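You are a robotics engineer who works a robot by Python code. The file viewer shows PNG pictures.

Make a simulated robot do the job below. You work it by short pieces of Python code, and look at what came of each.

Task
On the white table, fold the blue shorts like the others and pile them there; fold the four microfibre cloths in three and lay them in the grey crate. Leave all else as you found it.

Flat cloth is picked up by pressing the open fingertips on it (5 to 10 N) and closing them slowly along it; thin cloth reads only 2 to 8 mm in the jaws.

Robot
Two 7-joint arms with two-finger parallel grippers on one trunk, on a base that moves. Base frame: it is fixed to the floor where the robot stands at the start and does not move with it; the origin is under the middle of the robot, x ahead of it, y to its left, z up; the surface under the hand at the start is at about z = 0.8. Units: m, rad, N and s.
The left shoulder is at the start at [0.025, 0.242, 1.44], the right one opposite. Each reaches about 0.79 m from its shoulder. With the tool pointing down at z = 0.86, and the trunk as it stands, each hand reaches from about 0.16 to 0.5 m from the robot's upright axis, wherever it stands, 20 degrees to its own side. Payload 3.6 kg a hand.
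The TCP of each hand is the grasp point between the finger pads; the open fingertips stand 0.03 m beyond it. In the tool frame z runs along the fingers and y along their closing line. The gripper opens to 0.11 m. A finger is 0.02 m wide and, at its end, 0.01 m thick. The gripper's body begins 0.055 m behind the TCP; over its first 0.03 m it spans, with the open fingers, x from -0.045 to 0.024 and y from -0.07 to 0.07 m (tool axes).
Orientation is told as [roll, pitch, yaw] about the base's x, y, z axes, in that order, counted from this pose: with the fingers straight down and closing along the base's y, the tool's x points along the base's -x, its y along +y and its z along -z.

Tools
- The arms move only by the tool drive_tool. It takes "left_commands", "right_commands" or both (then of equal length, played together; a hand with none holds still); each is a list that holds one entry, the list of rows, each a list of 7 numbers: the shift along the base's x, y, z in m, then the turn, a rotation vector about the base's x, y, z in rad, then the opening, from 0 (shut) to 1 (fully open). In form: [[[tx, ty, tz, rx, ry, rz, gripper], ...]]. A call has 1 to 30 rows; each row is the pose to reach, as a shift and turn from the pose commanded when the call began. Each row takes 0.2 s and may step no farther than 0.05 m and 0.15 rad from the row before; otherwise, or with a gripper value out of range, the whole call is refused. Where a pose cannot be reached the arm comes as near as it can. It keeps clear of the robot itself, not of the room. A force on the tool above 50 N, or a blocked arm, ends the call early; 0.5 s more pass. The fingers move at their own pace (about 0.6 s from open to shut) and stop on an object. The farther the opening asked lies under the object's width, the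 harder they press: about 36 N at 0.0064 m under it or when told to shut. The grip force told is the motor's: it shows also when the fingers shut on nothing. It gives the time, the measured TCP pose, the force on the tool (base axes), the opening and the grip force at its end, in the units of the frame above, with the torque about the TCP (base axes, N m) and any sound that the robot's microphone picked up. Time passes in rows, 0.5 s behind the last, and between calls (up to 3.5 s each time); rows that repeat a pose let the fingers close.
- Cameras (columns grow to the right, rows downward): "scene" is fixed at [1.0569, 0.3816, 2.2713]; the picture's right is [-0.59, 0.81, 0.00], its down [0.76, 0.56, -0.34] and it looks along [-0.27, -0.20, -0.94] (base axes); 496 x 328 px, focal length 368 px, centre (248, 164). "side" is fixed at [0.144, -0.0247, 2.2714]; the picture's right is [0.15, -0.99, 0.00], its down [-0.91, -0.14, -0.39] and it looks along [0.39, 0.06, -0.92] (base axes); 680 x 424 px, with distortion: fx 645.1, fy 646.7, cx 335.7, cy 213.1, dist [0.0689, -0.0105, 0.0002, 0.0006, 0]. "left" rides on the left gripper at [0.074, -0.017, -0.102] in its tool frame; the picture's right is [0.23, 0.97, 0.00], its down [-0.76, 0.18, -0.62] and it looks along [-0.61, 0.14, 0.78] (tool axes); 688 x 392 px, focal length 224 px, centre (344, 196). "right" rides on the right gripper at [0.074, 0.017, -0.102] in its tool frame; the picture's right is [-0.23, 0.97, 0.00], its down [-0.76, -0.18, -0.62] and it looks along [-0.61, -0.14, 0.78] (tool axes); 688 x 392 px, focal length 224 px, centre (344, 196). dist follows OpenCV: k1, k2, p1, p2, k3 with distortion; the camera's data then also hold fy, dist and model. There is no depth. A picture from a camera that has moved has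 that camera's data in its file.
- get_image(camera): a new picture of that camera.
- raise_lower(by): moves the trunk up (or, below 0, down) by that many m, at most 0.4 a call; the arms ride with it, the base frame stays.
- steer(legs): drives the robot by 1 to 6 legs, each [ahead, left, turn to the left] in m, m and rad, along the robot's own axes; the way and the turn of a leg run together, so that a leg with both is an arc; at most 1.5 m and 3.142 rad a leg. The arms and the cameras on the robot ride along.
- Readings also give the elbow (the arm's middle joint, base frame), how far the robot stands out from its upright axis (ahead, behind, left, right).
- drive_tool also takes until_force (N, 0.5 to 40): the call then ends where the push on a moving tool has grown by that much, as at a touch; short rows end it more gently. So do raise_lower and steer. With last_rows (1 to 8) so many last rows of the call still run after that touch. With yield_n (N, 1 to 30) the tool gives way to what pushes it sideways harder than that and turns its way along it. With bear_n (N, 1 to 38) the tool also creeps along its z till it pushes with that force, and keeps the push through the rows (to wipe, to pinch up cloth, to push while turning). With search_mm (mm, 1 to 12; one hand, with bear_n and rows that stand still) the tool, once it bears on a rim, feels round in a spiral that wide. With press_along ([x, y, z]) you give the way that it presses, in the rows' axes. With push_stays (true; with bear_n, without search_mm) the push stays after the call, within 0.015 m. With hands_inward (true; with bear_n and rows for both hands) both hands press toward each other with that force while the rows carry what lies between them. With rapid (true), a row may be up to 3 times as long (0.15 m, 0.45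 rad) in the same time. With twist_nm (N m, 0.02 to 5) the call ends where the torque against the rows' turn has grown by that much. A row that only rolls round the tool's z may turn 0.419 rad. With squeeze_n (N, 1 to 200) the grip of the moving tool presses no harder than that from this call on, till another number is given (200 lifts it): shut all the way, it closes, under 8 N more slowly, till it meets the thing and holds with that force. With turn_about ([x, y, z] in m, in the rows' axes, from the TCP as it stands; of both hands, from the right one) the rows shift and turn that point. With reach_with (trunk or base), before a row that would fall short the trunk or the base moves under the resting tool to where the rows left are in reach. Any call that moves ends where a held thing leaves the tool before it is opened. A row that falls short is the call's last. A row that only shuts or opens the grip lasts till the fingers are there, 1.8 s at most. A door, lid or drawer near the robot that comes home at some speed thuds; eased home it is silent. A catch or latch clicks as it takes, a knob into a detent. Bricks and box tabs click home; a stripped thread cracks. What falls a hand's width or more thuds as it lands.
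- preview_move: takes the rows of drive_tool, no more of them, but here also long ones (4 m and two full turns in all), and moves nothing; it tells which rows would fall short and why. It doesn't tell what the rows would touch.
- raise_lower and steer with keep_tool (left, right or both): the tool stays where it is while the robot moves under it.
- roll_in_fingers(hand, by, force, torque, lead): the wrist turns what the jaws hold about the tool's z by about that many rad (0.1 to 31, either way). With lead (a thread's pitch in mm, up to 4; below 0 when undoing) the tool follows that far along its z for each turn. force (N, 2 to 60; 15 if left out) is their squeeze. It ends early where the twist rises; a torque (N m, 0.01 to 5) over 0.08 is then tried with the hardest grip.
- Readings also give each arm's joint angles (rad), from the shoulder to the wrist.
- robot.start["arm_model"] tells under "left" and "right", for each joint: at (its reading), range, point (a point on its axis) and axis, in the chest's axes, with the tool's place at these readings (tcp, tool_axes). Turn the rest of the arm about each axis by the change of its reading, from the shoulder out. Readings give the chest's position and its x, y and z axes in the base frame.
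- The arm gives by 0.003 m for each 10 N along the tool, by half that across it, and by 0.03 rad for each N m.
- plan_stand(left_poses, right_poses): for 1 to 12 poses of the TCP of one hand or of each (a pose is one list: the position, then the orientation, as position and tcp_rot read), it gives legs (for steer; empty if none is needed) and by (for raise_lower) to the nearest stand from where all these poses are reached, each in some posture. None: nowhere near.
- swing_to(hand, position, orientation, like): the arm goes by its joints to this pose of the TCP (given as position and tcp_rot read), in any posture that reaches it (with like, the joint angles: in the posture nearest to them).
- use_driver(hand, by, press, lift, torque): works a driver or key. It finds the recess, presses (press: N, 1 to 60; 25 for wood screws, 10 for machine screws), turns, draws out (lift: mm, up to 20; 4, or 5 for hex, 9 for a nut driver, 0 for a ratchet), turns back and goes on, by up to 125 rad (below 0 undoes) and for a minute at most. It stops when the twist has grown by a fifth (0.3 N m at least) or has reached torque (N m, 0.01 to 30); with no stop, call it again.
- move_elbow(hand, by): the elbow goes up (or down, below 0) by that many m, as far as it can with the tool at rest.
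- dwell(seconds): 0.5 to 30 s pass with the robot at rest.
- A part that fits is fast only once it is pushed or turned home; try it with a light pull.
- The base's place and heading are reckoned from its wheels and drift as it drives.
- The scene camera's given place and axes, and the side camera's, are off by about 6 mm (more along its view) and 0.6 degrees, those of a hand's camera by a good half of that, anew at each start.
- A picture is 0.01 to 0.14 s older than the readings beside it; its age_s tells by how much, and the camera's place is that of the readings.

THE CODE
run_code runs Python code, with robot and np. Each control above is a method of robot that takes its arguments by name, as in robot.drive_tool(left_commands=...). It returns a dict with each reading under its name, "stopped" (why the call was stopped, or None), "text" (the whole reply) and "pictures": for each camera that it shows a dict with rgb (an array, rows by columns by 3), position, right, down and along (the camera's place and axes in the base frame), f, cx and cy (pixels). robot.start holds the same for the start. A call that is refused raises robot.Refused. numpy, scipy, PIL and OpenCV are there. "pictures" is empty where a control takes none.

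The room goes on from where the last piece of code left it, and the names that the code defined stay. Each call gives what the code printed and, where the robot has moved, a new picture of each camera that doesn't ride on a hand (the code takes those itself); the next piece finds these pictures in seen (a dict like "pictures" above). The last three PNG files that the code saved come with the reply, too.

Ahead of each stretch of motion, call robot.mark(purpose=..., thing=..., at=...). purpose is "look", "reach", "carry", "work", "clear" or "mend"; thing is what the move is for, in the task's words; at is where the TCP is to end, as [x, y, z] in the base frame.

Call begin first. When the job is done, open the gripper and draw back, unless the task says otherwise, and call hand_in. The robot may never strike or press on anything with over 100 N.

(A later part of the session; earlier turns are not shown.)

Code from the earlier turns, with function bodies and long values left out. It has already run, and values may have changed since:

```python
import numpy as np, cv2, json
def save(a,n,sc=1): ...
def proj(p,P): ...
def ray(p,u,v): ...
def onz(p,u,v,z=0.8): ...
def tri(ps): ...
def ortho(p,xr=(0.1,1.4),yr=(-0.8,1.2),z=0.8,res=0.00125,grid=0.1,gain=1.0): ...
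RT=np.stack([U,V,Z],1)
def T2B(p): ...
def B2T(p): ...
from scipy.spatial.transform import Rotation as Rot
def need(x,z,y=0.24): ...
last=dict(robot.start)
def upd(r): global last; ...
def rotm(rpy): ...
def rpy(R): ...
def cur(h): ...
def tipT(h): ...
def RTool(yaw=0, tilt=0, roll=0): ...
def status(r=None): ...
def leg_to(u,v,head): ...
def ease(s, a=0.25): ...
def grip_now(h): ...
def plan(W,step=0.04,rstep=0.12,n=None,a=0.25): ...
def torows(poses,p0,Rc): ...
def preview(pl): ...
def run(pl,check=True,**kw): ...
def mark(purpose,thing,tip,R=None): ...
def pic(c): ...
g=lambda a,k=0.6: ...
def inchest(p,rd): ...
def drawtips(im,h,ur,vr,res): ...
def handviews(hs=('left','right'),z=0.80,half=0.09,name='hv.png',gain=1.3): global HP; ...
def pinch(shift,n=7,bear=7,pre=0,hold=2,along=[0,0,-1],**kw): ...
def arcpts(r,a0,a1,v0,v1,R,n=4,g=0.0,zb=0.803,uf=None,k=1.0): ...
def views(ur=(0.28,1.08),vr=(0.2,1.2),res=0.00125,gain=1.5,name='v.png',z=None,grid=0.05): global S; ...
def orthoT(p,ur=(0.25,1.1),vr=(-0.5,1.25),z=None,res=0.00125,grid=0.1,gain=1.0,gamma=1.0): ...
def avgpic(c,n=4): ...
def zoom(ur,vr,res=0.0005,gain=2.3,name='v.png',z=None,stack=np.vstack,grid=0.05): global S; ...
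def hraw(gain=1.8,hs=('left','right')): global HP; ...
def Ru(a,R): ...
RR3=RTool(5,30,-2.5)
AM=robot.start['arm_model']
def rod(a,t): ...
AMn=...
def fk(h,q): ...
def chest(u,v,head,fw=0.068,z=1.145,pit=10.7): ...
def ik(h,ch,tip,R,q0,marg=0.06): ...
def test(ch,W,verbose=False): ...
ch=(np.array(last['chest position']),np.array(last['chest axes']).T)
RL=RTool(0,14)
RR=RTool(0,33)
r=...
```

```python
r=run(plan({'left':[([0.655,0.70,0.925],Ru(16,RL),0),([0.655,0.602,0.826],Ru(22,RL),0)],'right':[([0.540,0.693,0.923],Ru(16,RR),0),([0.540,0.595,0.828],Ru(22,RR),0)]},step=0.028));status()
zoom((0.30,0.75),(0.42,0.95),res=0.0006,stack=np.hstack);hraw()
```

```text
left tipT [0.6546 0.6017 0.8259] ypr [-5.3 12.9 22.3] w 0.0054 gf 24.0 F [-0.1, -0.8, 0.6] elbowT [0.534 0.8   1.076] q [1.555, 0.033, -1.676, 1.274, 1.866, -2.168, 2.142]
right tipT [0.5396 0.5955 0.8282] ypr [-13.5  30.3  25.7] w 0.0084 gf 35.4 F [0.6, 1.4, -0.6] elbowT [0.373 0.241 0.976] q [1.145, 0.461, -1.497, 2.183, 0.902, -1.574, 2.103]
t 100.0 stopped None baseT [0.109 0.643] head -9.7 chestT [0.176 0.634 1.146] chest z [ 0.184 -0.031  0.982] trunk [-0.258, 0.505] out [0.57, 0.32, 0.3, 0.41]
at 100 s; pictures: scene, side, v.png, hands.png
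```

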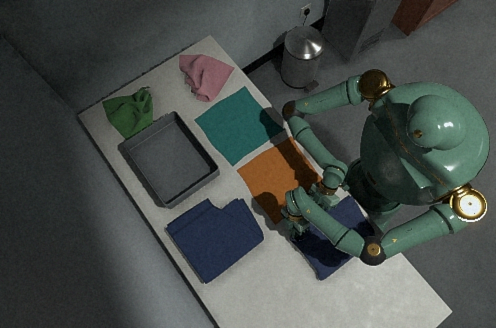

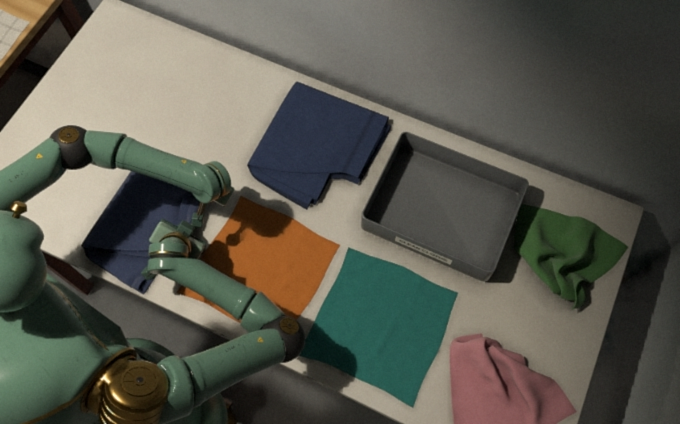

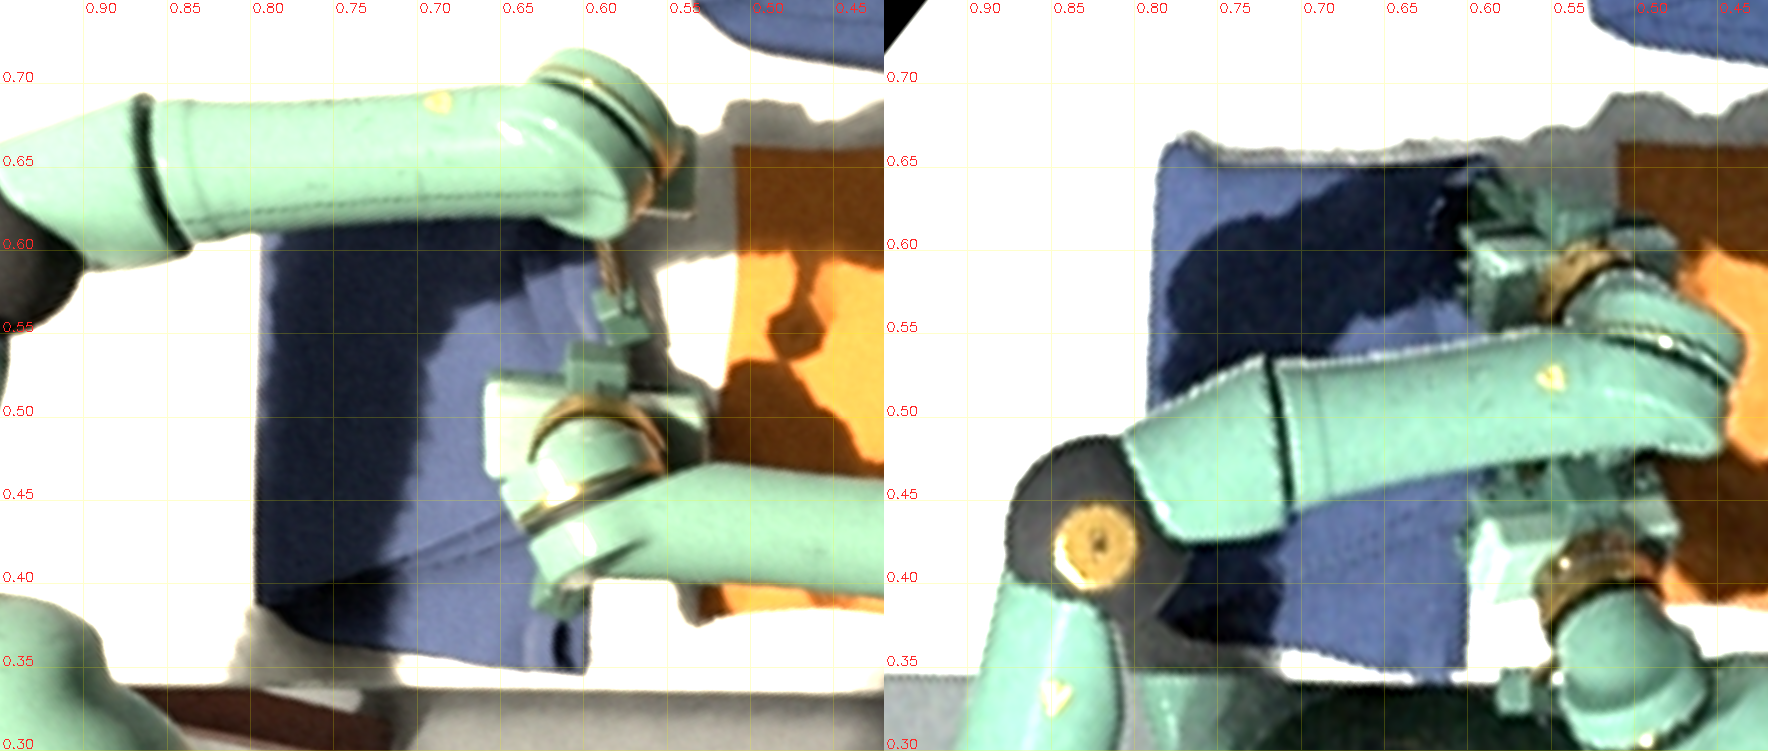

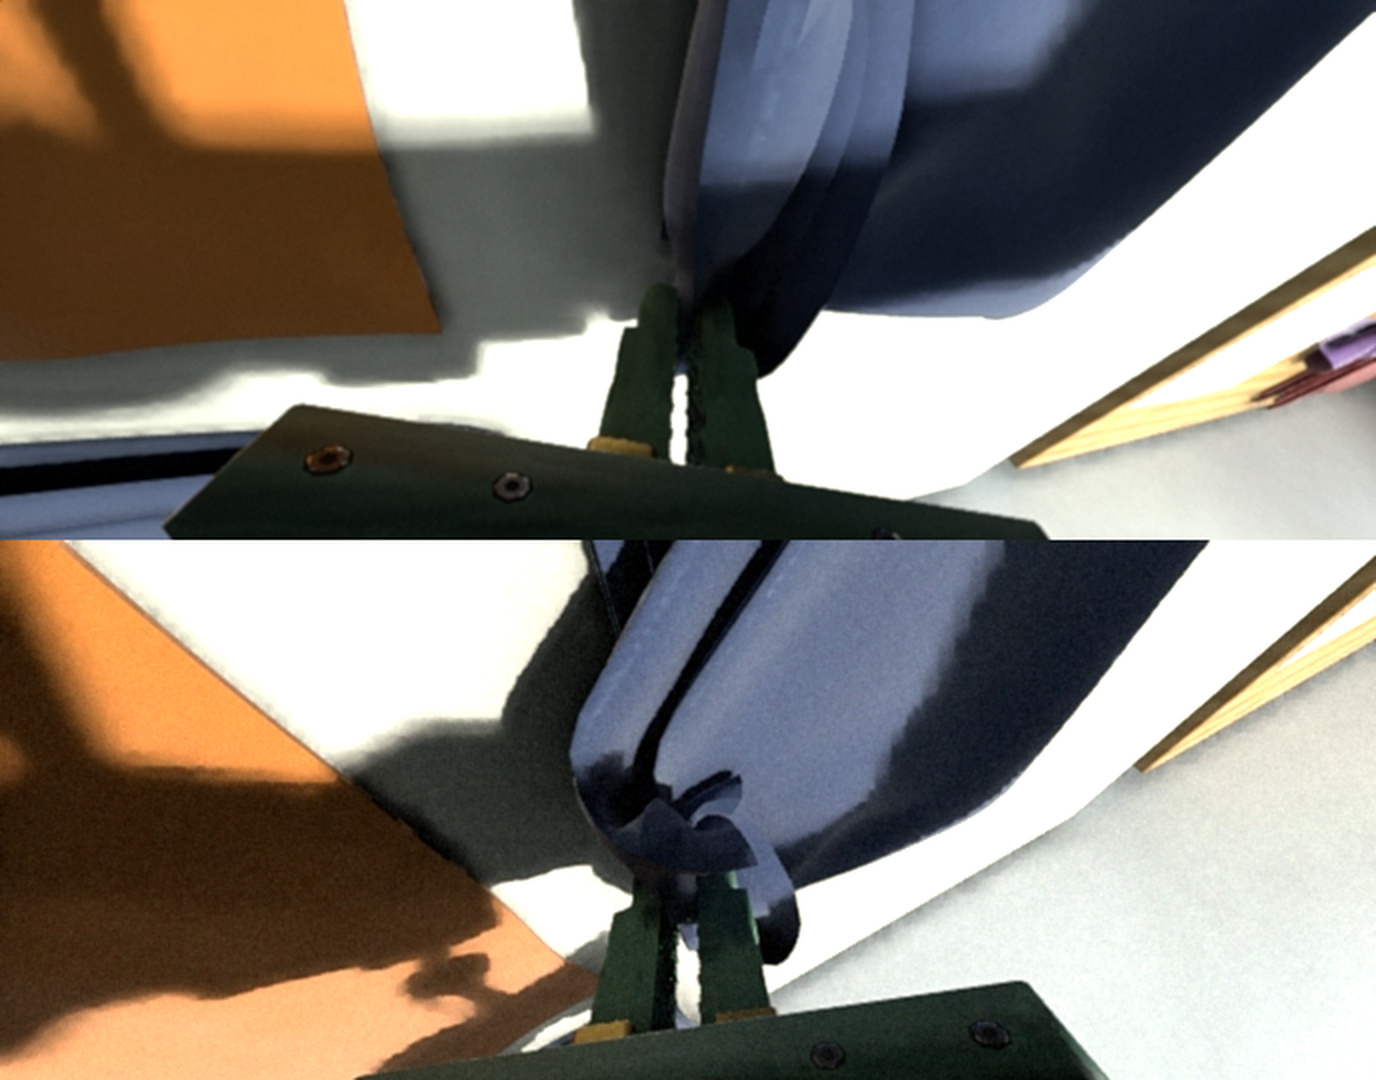

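```python
r=run(plan({'left':[([0.655,0.590,0.820],None,0)],'right':[([0.540,0.584,0.822],None,0)]},n=2))
mark('clear','blue shorts',[0.54,0.60,0.89],RR)
r=run(plan({'left':[([0.655,0.582,0.824],None,0.25),([0.657,0.572,0.85],Ru(18,RL),0.35),([0.66,0.61,0.895],Ru(5,RL),0.35)],'right':[([0.540,0.576,0.826],None,0.25),([0.538,0.566,0.852],Ru(18,RR),0.35),([0.53,0.61,0.895],Ru(5,RR),0.35)]},n=9));status()
zoom((0.30,0.75),(0.42,0.95),res=0.0006,stack=np.hstack);handviews(half=0.12,gain=2.2,z=0.805)
```

```text
left tipT [0.66   0.6103 0.895 ] ypr [-1.5 13.9  5.3] w 0.0393 gf 0.1 F [-0.1, -0.3, -0.1] elbowT [0.546 0.874 1.098] q [1.604, 0.276, -1.478, 1.578, 1.868, -2.068, 2.124]
right tipT [0.5302 0.6098 0.8946] ypr [-3.5 32.5  5.9] w 0.0396 gf 0.1 F [0.1, 0.0, 0.4] elbowT [0.441 0.308 1.048] q [1.447, 0.206, -1.546, 2.169, 1.454, -2.142, 2.457]
t 103.2 stopped None baseT [0.109 0.643] head -9.7 chestT [0.176 0.634 1.146] chest z [ 0.184 -0.031  0.982] trunk [-0.258, 0.505] out [0.57, 0.32, 0.36, 0.34]
at 103 s; pictures: scene, side, v.png, hv.png
```

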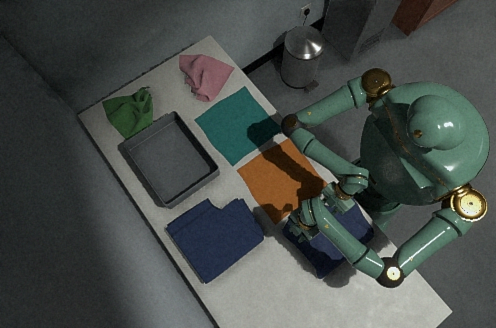

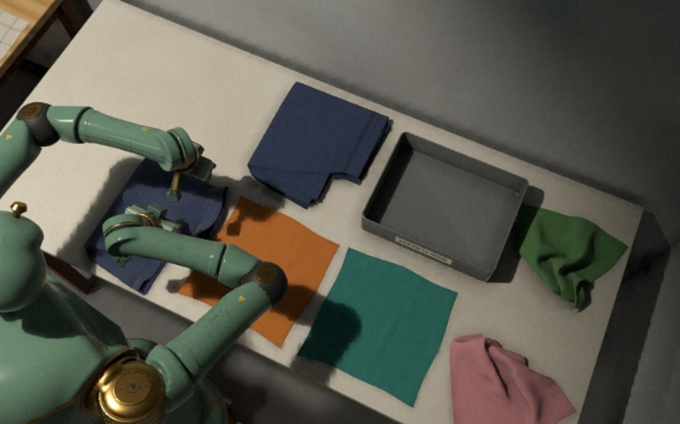

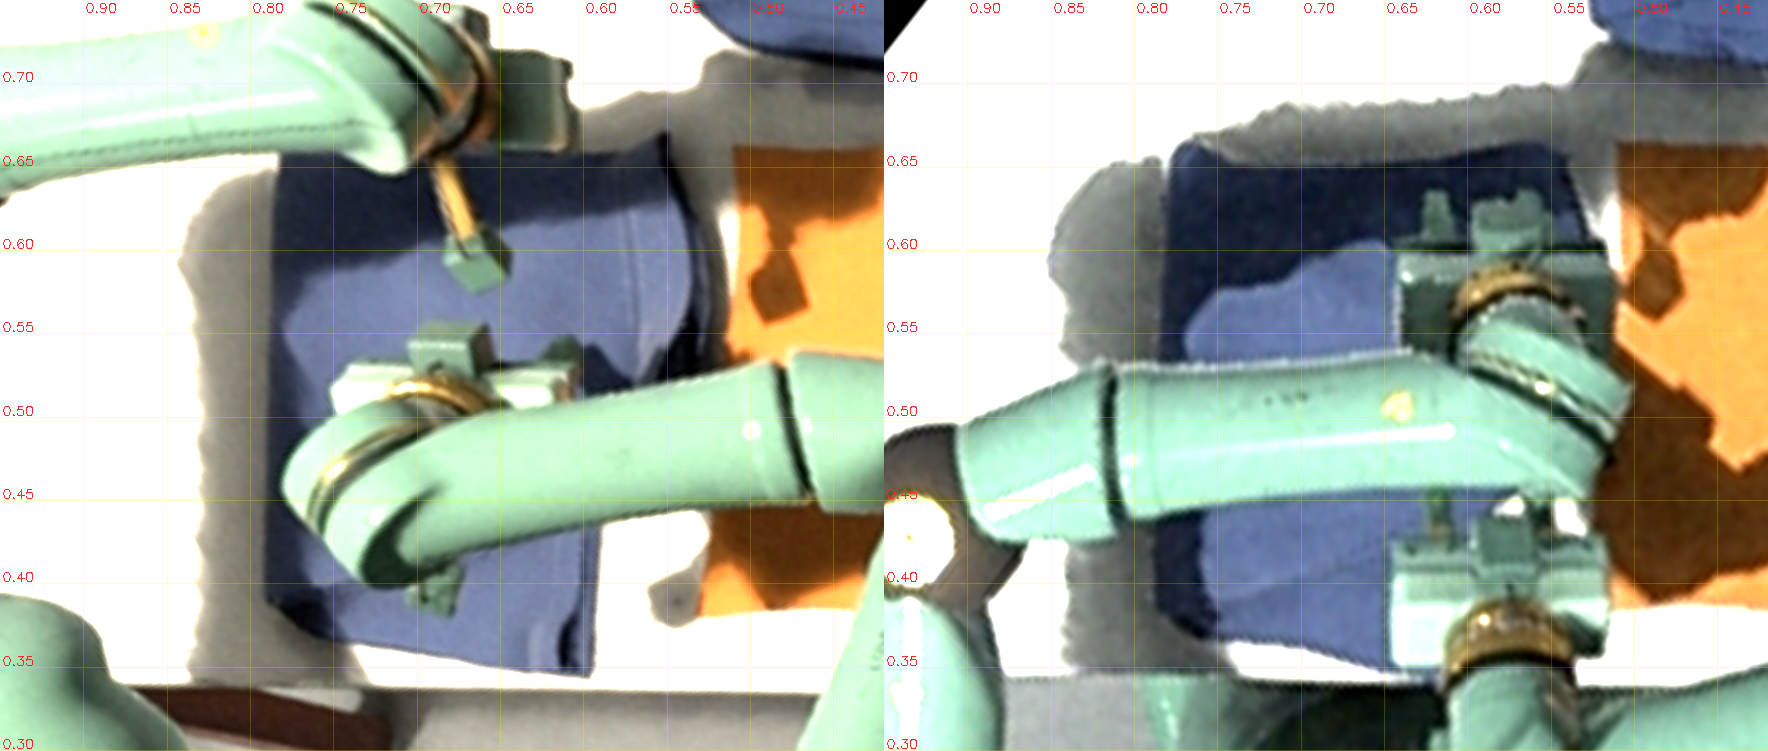

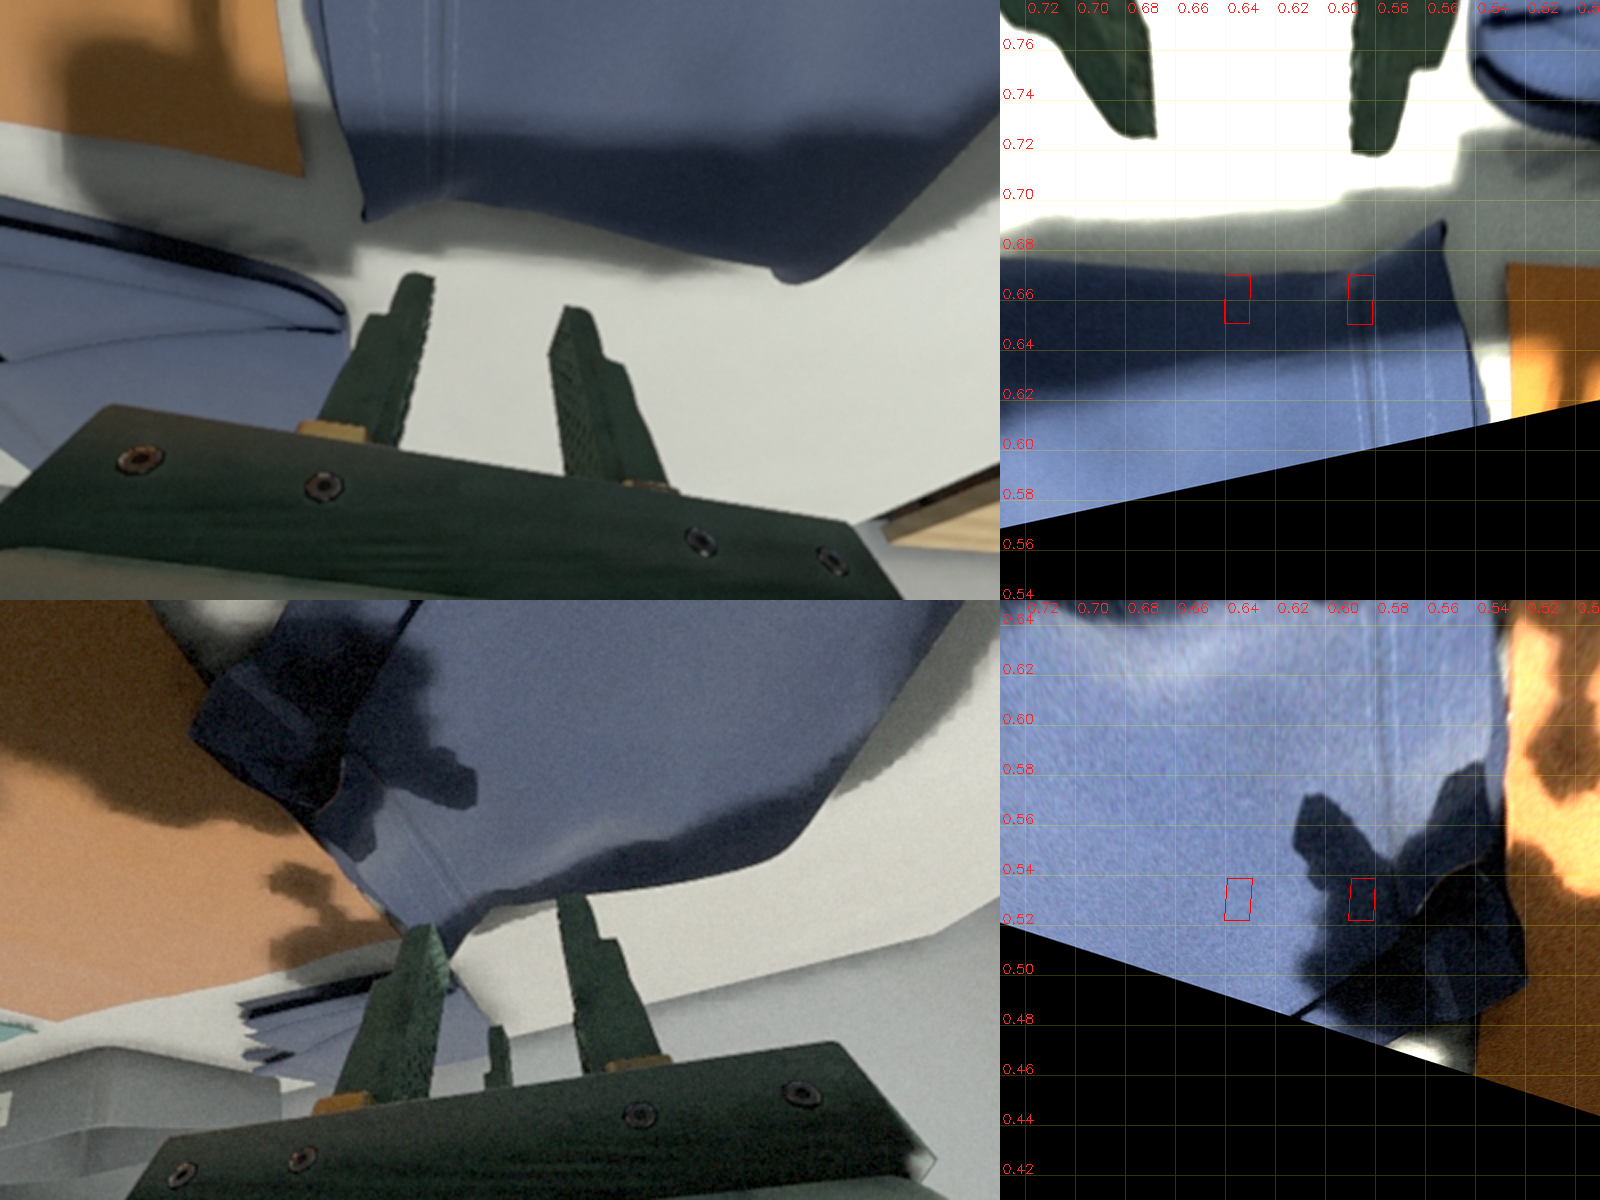

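```python
def search(W,us,vs,hs,top=8,**ck):
    res=[]
    for u in us:
        for v in vs:
            for hd in hs: res.append((round(float(test(chest(u,v,hd,**ck),W)),3),u,round(float(v),3),hd))
    res.sort();return res[:top]
for tl,tr,ul in[(40,25,0.985),(42,30,0.975)]:
    W={'left':[([ul,0.28,1.10],RTool(0,tl)),([ul,0.40,0.96],RTool(0,tl)),([ul,0.525,0.83],RTool(0,tl))],
       'right':[([0.80,0.28,1.10],RTool(0,tr)),([0.80,0.40,0.96],RTool(0,tr)),([0.80,0.525,0.83],RTool(0,tr))]}
    print(tl,tr,search(W,[0.18],np.arange(0.2,0.6,0.04),[-30,-20,-10,0]))
W={'left':[([0.63,0.80,0.805],RTool(0,28)),([0.63,0.70,0.91],RTool(0,28)),([0.63,0.60,1.08],RTool(0,30))],
   'right':[([0.445,0.80,0.805],RTool(0,18)),([0.445,0.70,0.91],RTool(0,18)),([0.445,0.60,1.08],RTool(0,20))]}
print(test(chest(0.109,0.643,-9.7),W,True))
print(search(W,[0.0,0.05,0.1],[0.6,0.65,0.7,0.75],[-10,0],top=20))
```

```text
40 25 [(0.056, 0.18, 0.44, -10), (0.057, 0.18, 0.36, 0), (0.059, 0.18, 0.52, -20), (0.068, 0.18, 0.32, 0), (0.07, 0.18, 0.4, -10), (0.073, 0.18, 0.4, 0), (0.074, 0.18, 0.48, -10), (0.077, 0.18, 0.48, -20)]
42 30 [(0.045, 0.18, 0.44, -10), (0.046, 0.18, 0.36, 0), (0.05, 0.18, 0.52, -20), (0.062, 0.18, 0.4, 0), (0.064, 0.18, 0.48, -10), (0.065, 0.18, 0.32, 0), (0.068, 0.18, 0.4, -10), (0.07, 0.18, 0.56, -20)]
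left [0.63  0.8   0.805] err 0.000 [ 1.23  0.97 -1.47  2.18  1.14 -1.66  1.96] [0.45 1.08 1.04]
left [0.63 0.7  0.91] err 0.000 [ 1.5   0.65 -1.41  2.15  1.62 -2.1   2.3 ] [0.52 0.99 1.08]
left [0.63 0.6  1.08] err 0.000 [ 1.95  0.3  -1.37  1.84  2.14 -2.32  2.48] [0.54 0.88 1.21]
right [0.445 0.8   0.805] err 0.049 [ 1.21 -0.34 -1.68  1.56  1.53 -2.17  2.52] [0.36 0.49 0.93]
right [0.445 0.7   0.91 ] err 0.000 [ 1.51 -0.19 -1.51  1.96  1.98 -2.39  2.78] [0.46 0.43 1.07]
right [0.445 0.6   1.08 ] err 0.000 [ 1.98  0.12 -1.2   2.16  2.56 -2.41  2.79] [0.45 0.33 1.22]
0.048653637073047484
[(0.0, 0.0, 0.65, 0), (0.0, 0.0, 0.7, -10), (0.0, 0.0, 0.7, 0), (0.0, 0.0, 0.75, -10), (0.0, 0.05, 0.65, 0), (0.0, 0.05, 0.7, -10), (0.0, 0.05, 0.7, 0), (0.0, 0.05, 0.75, -10), (0.0, 0.05, 0.75, 0), (0.0, 0.1, 0.65, 0), (0.0, 0.1, 0.7, -10), (0.0, 0.1, 0.7, 0), (0.0, 0.1, 0.75, -10), (0.006, 0.1, 0.75, 0), (0.014, 0.0, 0.75, 0), (0.031, 0.05, 0.6, 0), (0.038, 0.0, 0.6, 0), (0.041, 0.1, 0.65, -10), (0.042, 0.1, 0.6, 0), (0.048, 0.05, 0.65, -10)]
at 103 s; pictures: none, as the robot has not moved
```

```python
status()
for tl,tr,ul in[(40,28,0.98)]:
    pts=[(0.275,1.10),(0.34,1.02),(0.40,0.96),(0.46,0.90),(0.525,0.835)]
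    for sel in([0,1],[0,1,2],[1,2,3,4],[2,3,4]):
        W={'left':[([ul,pts[i][0],pts[i][1]],RTool(0,tl)) for i in sel],'right':[([0.795,pts[i][0],pts[i][1]],RTool(0,tr)) for i in sel]}
        print(sel,search(W,[0.185],np.arange(0.24,0.6,0.04),[-20,-10,0],top=6))
```

```text
left tipT [0.66   0.6103 0.895 ] ypr [-1.5 13.9  5.3] w 0.0393 gf 0.1 F [-0.1, -0.3, -0.1] elbowT [0.546 0.874 1.098] q [1.604, 0.276, -1.478, 1.578, 1.868, -2.068, 2.124]
right tipT [0.5302 0.6098 0.8946] ypr [-3.5 32.5  5.9] w 0.0396 gf 0.1 F [0.1, 0.0, 0.4] elbowT [0.441 0.308 1.048] q [1.447, 0.206, -1.546, 2.169, 1.454, -2.142, 2.457]
t 103.2 stopped None baseT [0.109 0.643] head -9.7 chestT [0.176 0.634 1.146] chest z [ 0.184 -0.031  0.982] trunk [-0.258, 0.505] out [0.57, 0.32, 0.36, 0.34]
[0, 1] [(0.0, 0.185, 0.28, -10), (0.0, 0.185, 0.36, -20), (0.001, 0.185, 0.4, -20), (0.004, 0.185, 0.32, -10), (0.014, 0.185, 0.24, 0), (0.018, 0.185, 0.44, -20)]
[0, 1, 2] [(0.007, 0.185, 0.32, -10), (0.009, 0.185, 0.4, -20), (0.014, 0.185, 0.24, 0), (0.018, 0.185, 0.44, -20), (0.019, 0.185, 0.36, -10), (0.025, 0.185, 0.28, 0)]
[1, 2, 3, 4] [(0.025, 0.185, 0.44, -10), (0.027, 0.185, 0.36, 0), (0.029, 0.185, 0.52, -20), (0.033, 0.185, 0.48, -10), (0.036, 0.185, 0.4, 0), (0.036, 0.185, 0.56, -20)]
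[2, 3, 4] [(0.006, 0.185, 0.56, -20), (0.007, 0.185, 0.48, -10), (0.015, 0.185, 0.4, 0), (0.024, 0.185, 0.52, -10), (0.025, 0.185, 0.44, -10), (0.027, 0.185, 0.36, 0)]
at 103 s; pictures: none, as the robot has not moved
```

```python
for tl,tr,ul,ur_,r0,r1 in[(42,35,0.972,0.79,-15,10),(42,38,0.97,0.785,-20,8),(42,38,0.965,0.785,-20,12)]:
    pts=[(0.28,1.085),(0.40,0.955),(0.52,0.835)]
    W={'left':[([ul,v,z],Ru(a,RTool(0,tl))) for (v,z),a in zip(pts,(r0,r0/2,0))],'right':[([ur_,v,z],Ru(a,RTool(0,tr))) for (v,z),a in zip(pts,(0,r1/2,r1))]}
    print(tl,tr,ul,r0,r1,search(W,[0.185],np.arange(0.32,0.6,0.02),[-20,-15,-10,-5,0],top=6))
```

```text
42 35 0.972 -15 10 [(0.007, 0.185, 0.44, -15), (0.007, 0.185, 0.48, -20), (0.008, 0.185, 0.4, -10), (0.01, 0.185, 0.36, -5), (0.011, 0.185, 0.46, -15), (0.012, 0.185, 0.42, -10)]
42 38 0.97 -20 8 [(0.004, 0.185, 0.42, -10), (0.004, 0.185, 0.46, -15), (0.004, 0.185, 0.5, -20), (0.005, 0.185, 0.48, -20), (0.006, 0.185, 0.38, -5), (0.006, 0.185, 0.44, -15)]
42 38 0.965 -20 12 [(0.0, 0.185, 0.4, -10), (0.0, 0.185, 0.44, -15), (0.0, 0.185, 0.46, -15), (0.0, 0.185, 0.48, -20), (0.001, 0.185, 0.42, -10), (0.001, 0.185, 0.5, -20)]
at 103 s; pictures: none, as the robot has not moved
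```

```python
RL=RTool(0,32,-3);RR=RTool(0,28,-3)
mark('reach','blue shorts',[0.435,0.785,0.805],RR)
r=upd(robot.steer(legs=[leg_to(0.05,0.735,-10)]))
r=run(plan({'left':[([0.615,0.785,0.865],RL,0.7)],'right':[([0.437,0.785,0.865],RR,0.7)]}));status()
zoom((0.30,0.75),(0.42,0.95),res=0.0006,stack=np.hstack);handviews(half=0.12,gain=2.0,z=0.805)
```

```text
left tipT [0.6154 0.785  0.8645] ypr [ 0.3 32.1 -3.2] w 0.0774 gf 0.0 F [-0.3, -0.1, -0.3] elbowT [0.455 1.083 1.054] q [1.403, 0.649, -1.461, 2.011, 1.286, -1.822, 2.091]
right tipT [0.4376 0.7843 0.8649] ypr [ 0.  28.  -2.9] w 0.0765 gf 0.0 F [0.2, -0.5, 0.0] elbowT [0.394 0.512 1.056] q [1.477, -0.154, -1.667, 1.892, 1.644, -2.258, 2.641]
t 106.2 stopped None baseT [0.052 0.739] head -10.0 chestT [0.118 0.73  1.146] chest z [ 0.184 -0.033  0.982] trunk [-0.259, 0.504] out [0.56, 0.3, 0.47, 0.3]
at 106 s; pictures: scene, side, v.png, hv.png
```

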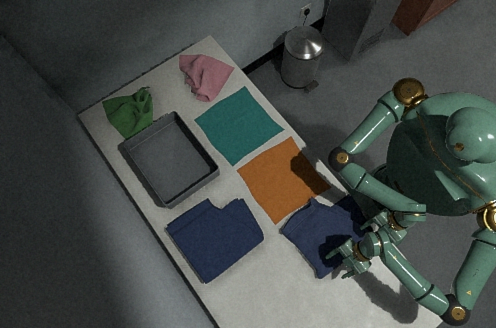

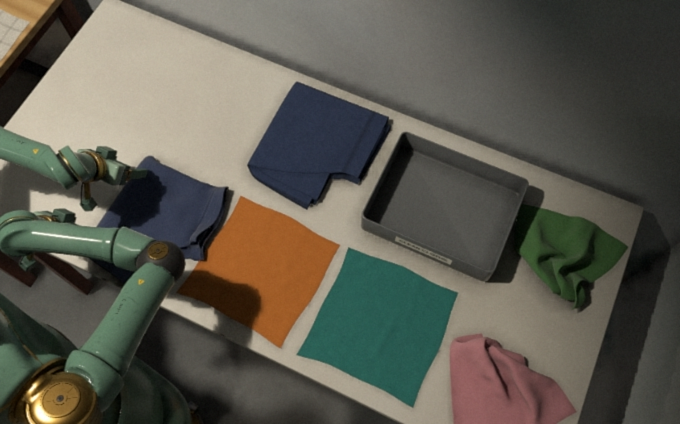

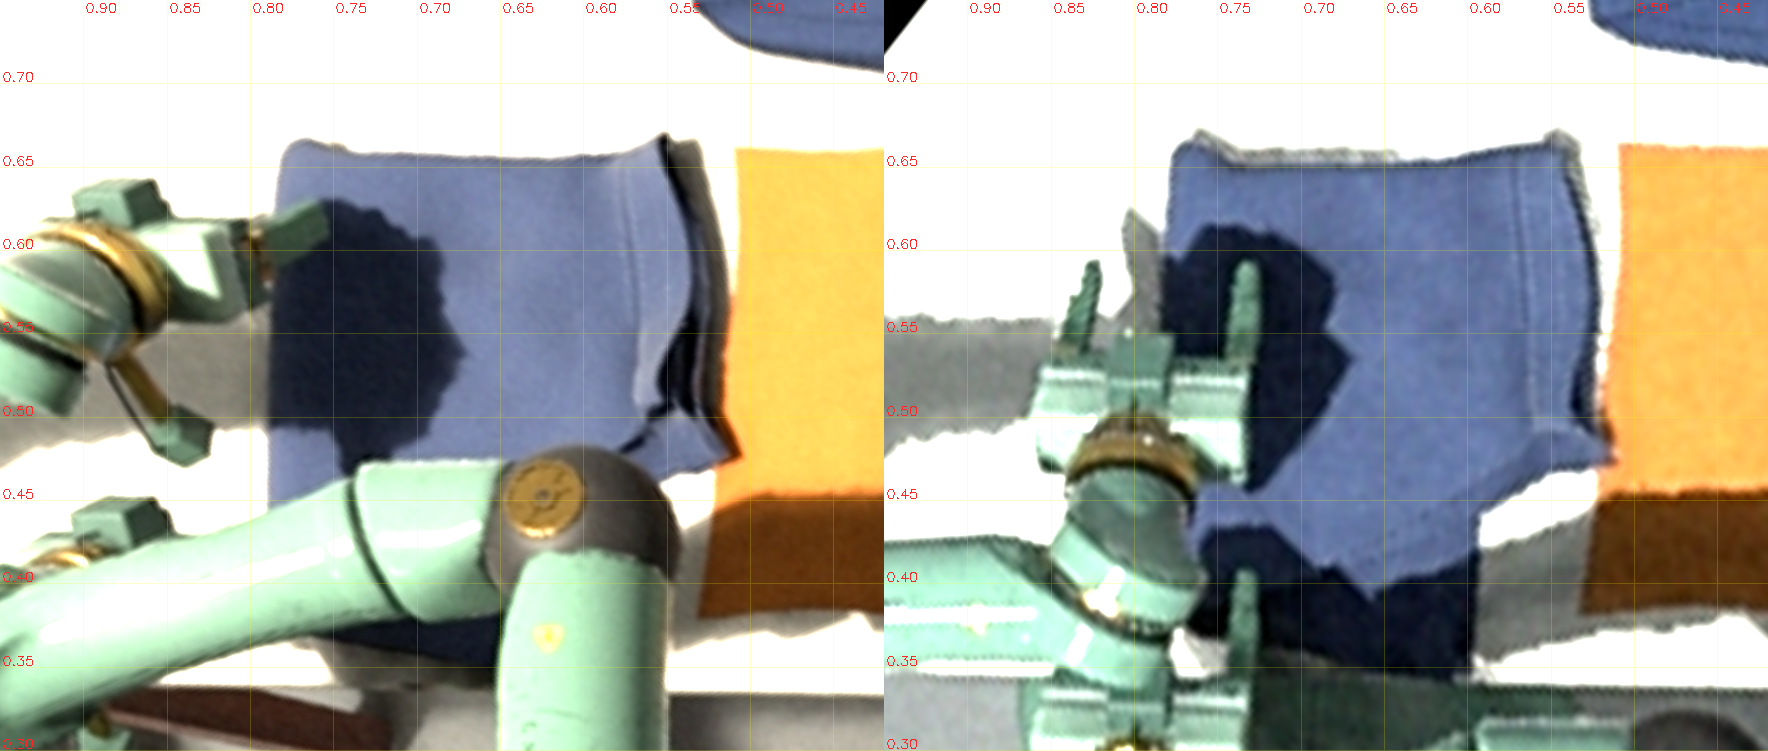

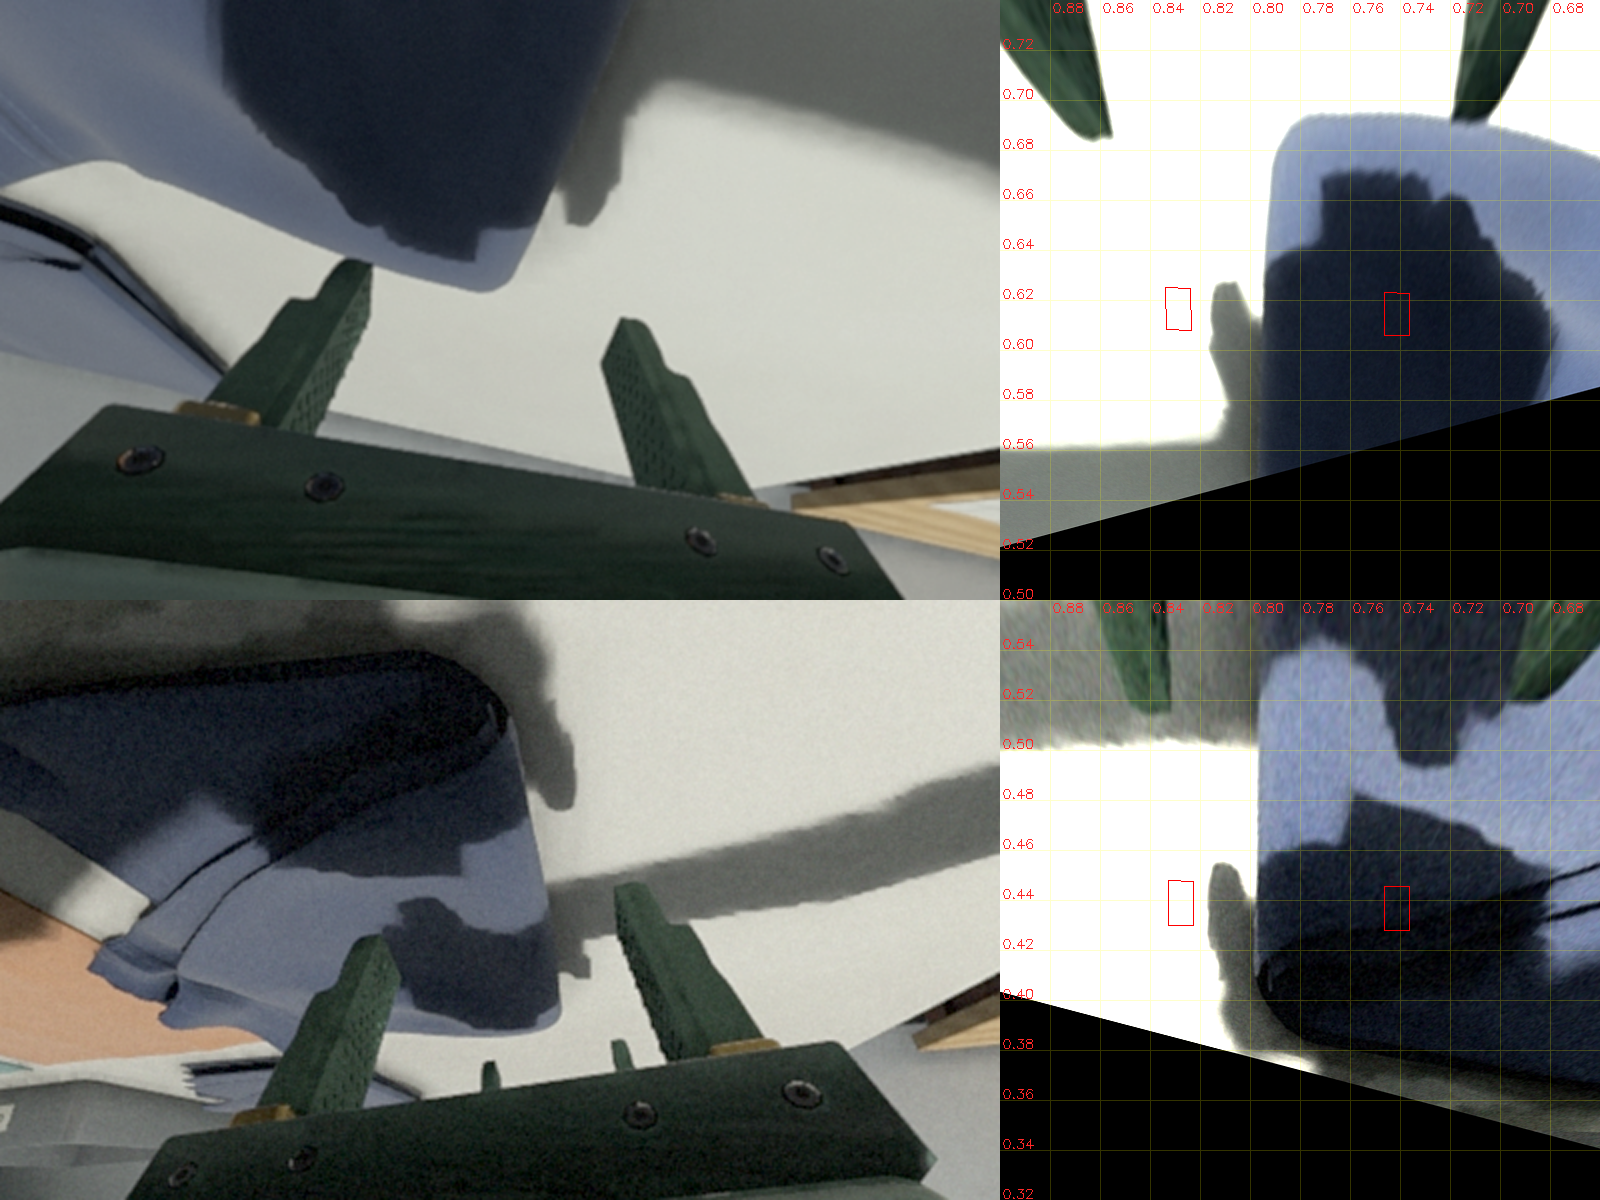

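```python
RL=RTool(0,32,-4);RR=RTool(0,29,-4)
r=run(plan({'left':[([0.622,0.778,0.818],RL,0.62)],'right':[([0.455,0.779,0.818],RR,0.62)]}))
if r:
    r=pinch({'left':[0,-0.027,0],'right':[0,-0.027,0]},n=9,bear=7,pre=6,hold=4);status();print([l for l in r['text'].split('\n') if 'reach' in l])
    hraw()
```

```text
left tipT [0.6209 0.7516 0.8096] ypr [-0.1 32.1 -3.9] w 0.012 gf 34.6 F [-2.8, 2.8, 6.9] elbowT [0.453 1.051 1.018] q [1.293, 0.532, -1.484, 1.85, 1.114, -1.71, 2.037]
right tipT [0.4548 0.7538 0.8114] ypr [ 0.2 29.5 -4.1] w 0.0111 gf 35.5 F [3.0, 0.6, 7.9] elbowT [0.382 0.482 1.019] q [1.365, -0.051, -1.742, 1.873, 1.403, -2.143, 2.508]
t 111.2 stopped None baseT [0.052 0.739] head -10.0 chestT [0.117 0.73  1.146] chest z [ 0.183 -0.032  0.983] trunk [-0.259, 0.504] out [0.57, 0.3, 0.44, 0.3]
[]
at 111 s; pictures: scene, side, hands.png
```

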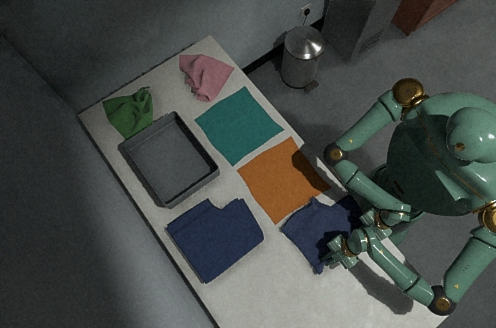

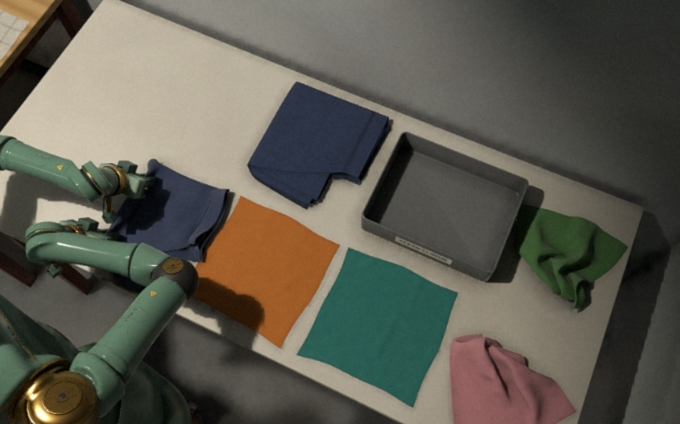

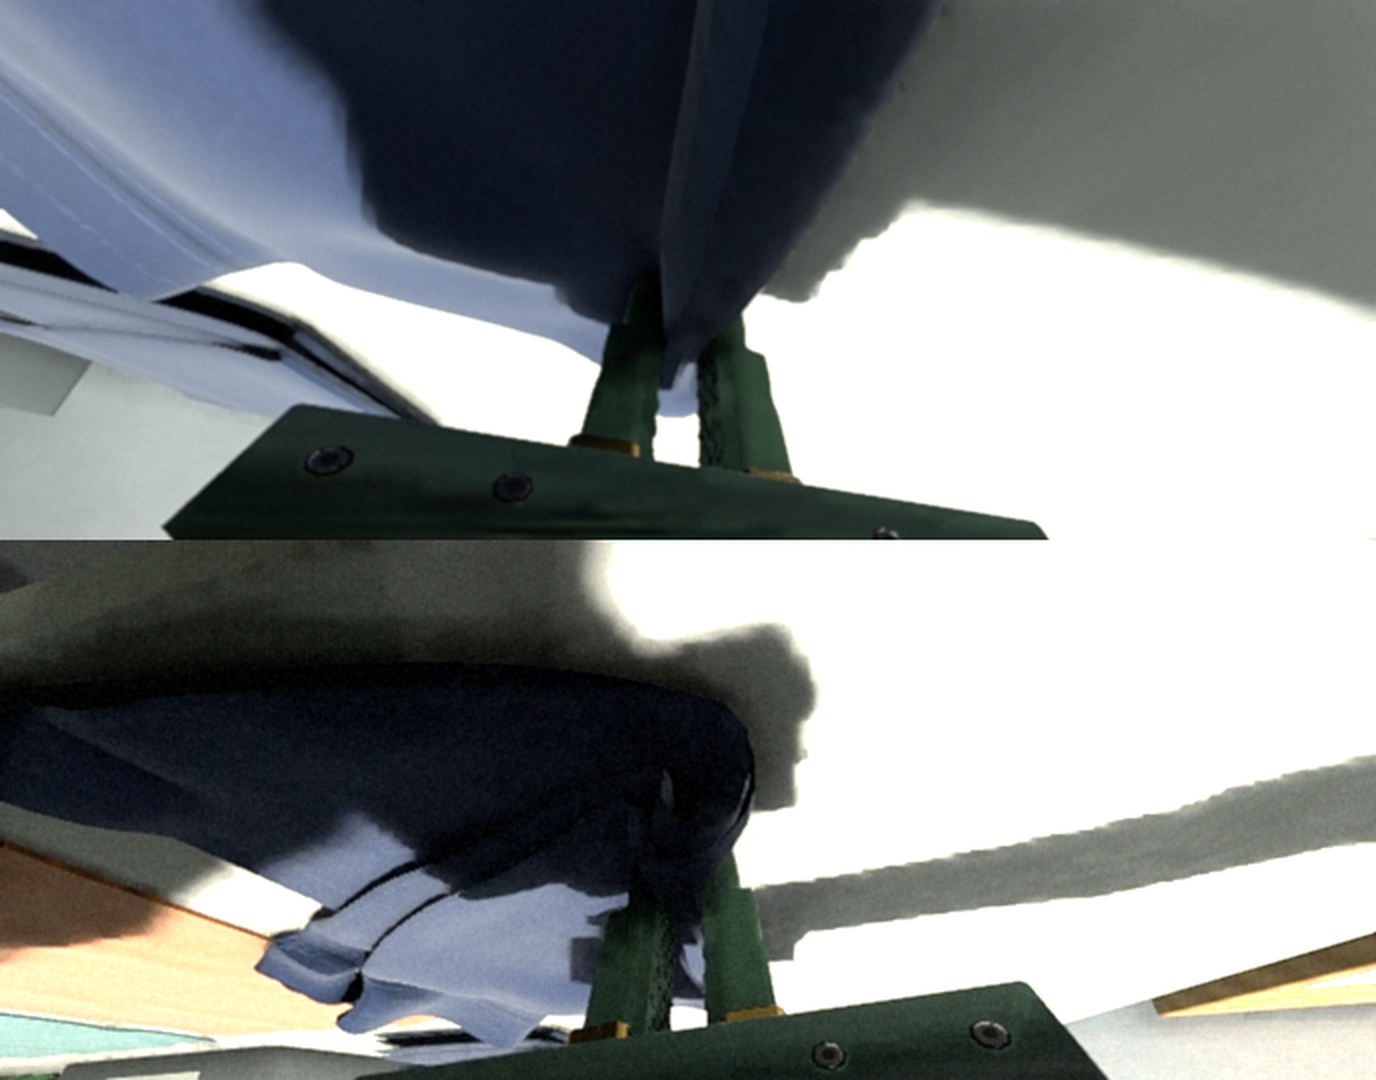

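```python
mark('carry','blue shorts',[0.80,0.50,0.835],RR)
r=run(plan({'left':[([0.620,0.738,0.845],RL,0),([0.64,0.65,0.965],RTool(0,35,-4),0),([0.70,0.60,1.08],RTool(0,38,-4),0)],
            'right':[([0.458,0.740,0.847],RR,0),([0.478,0.652,0.967],RTool(0,32,-4),0),([0.538,0.602,1.082],RTool(0,35,-4),0)]},step=0.03));status()
zoom((0.30,0.95),(0.35,0.95),res=0.0007,stack=np.hstack);hraw()
```

```text
left tipT [0.7013 0.5986 1.0765] ypr [-0.2 38.  -3.9] w 0.0111 gf 30.7 F [-0.6, 0.0, -1.4] elbowT [0.479 0.877 1.164] q [1.796, -0.017, -1.246, 1.175, 1.506, -1.988, 1.869]
right tipT [0.5383 0.6003 1.0782] ypr [ 0.  34.3 -4. ] w 0.0105 gf 34.9 F [0.1, 0.1, -1.5] elbowT [0.368 0.341 1.183] q [1.866, 0.405, -1.283, 2.042, 2.016, -2.269, 2.196]
t 114.7 stopped None baseT [0.052 0.739] head -10.0 chestT [0.118 0.729 1.146] chest z [ 0.184 -0.033  0.982] trunk [-0.259, 0.504] out [0.67, 0.3, 0.3, 0.4]
at 116 s; pictures: scene, side, v.png, hands.png
```

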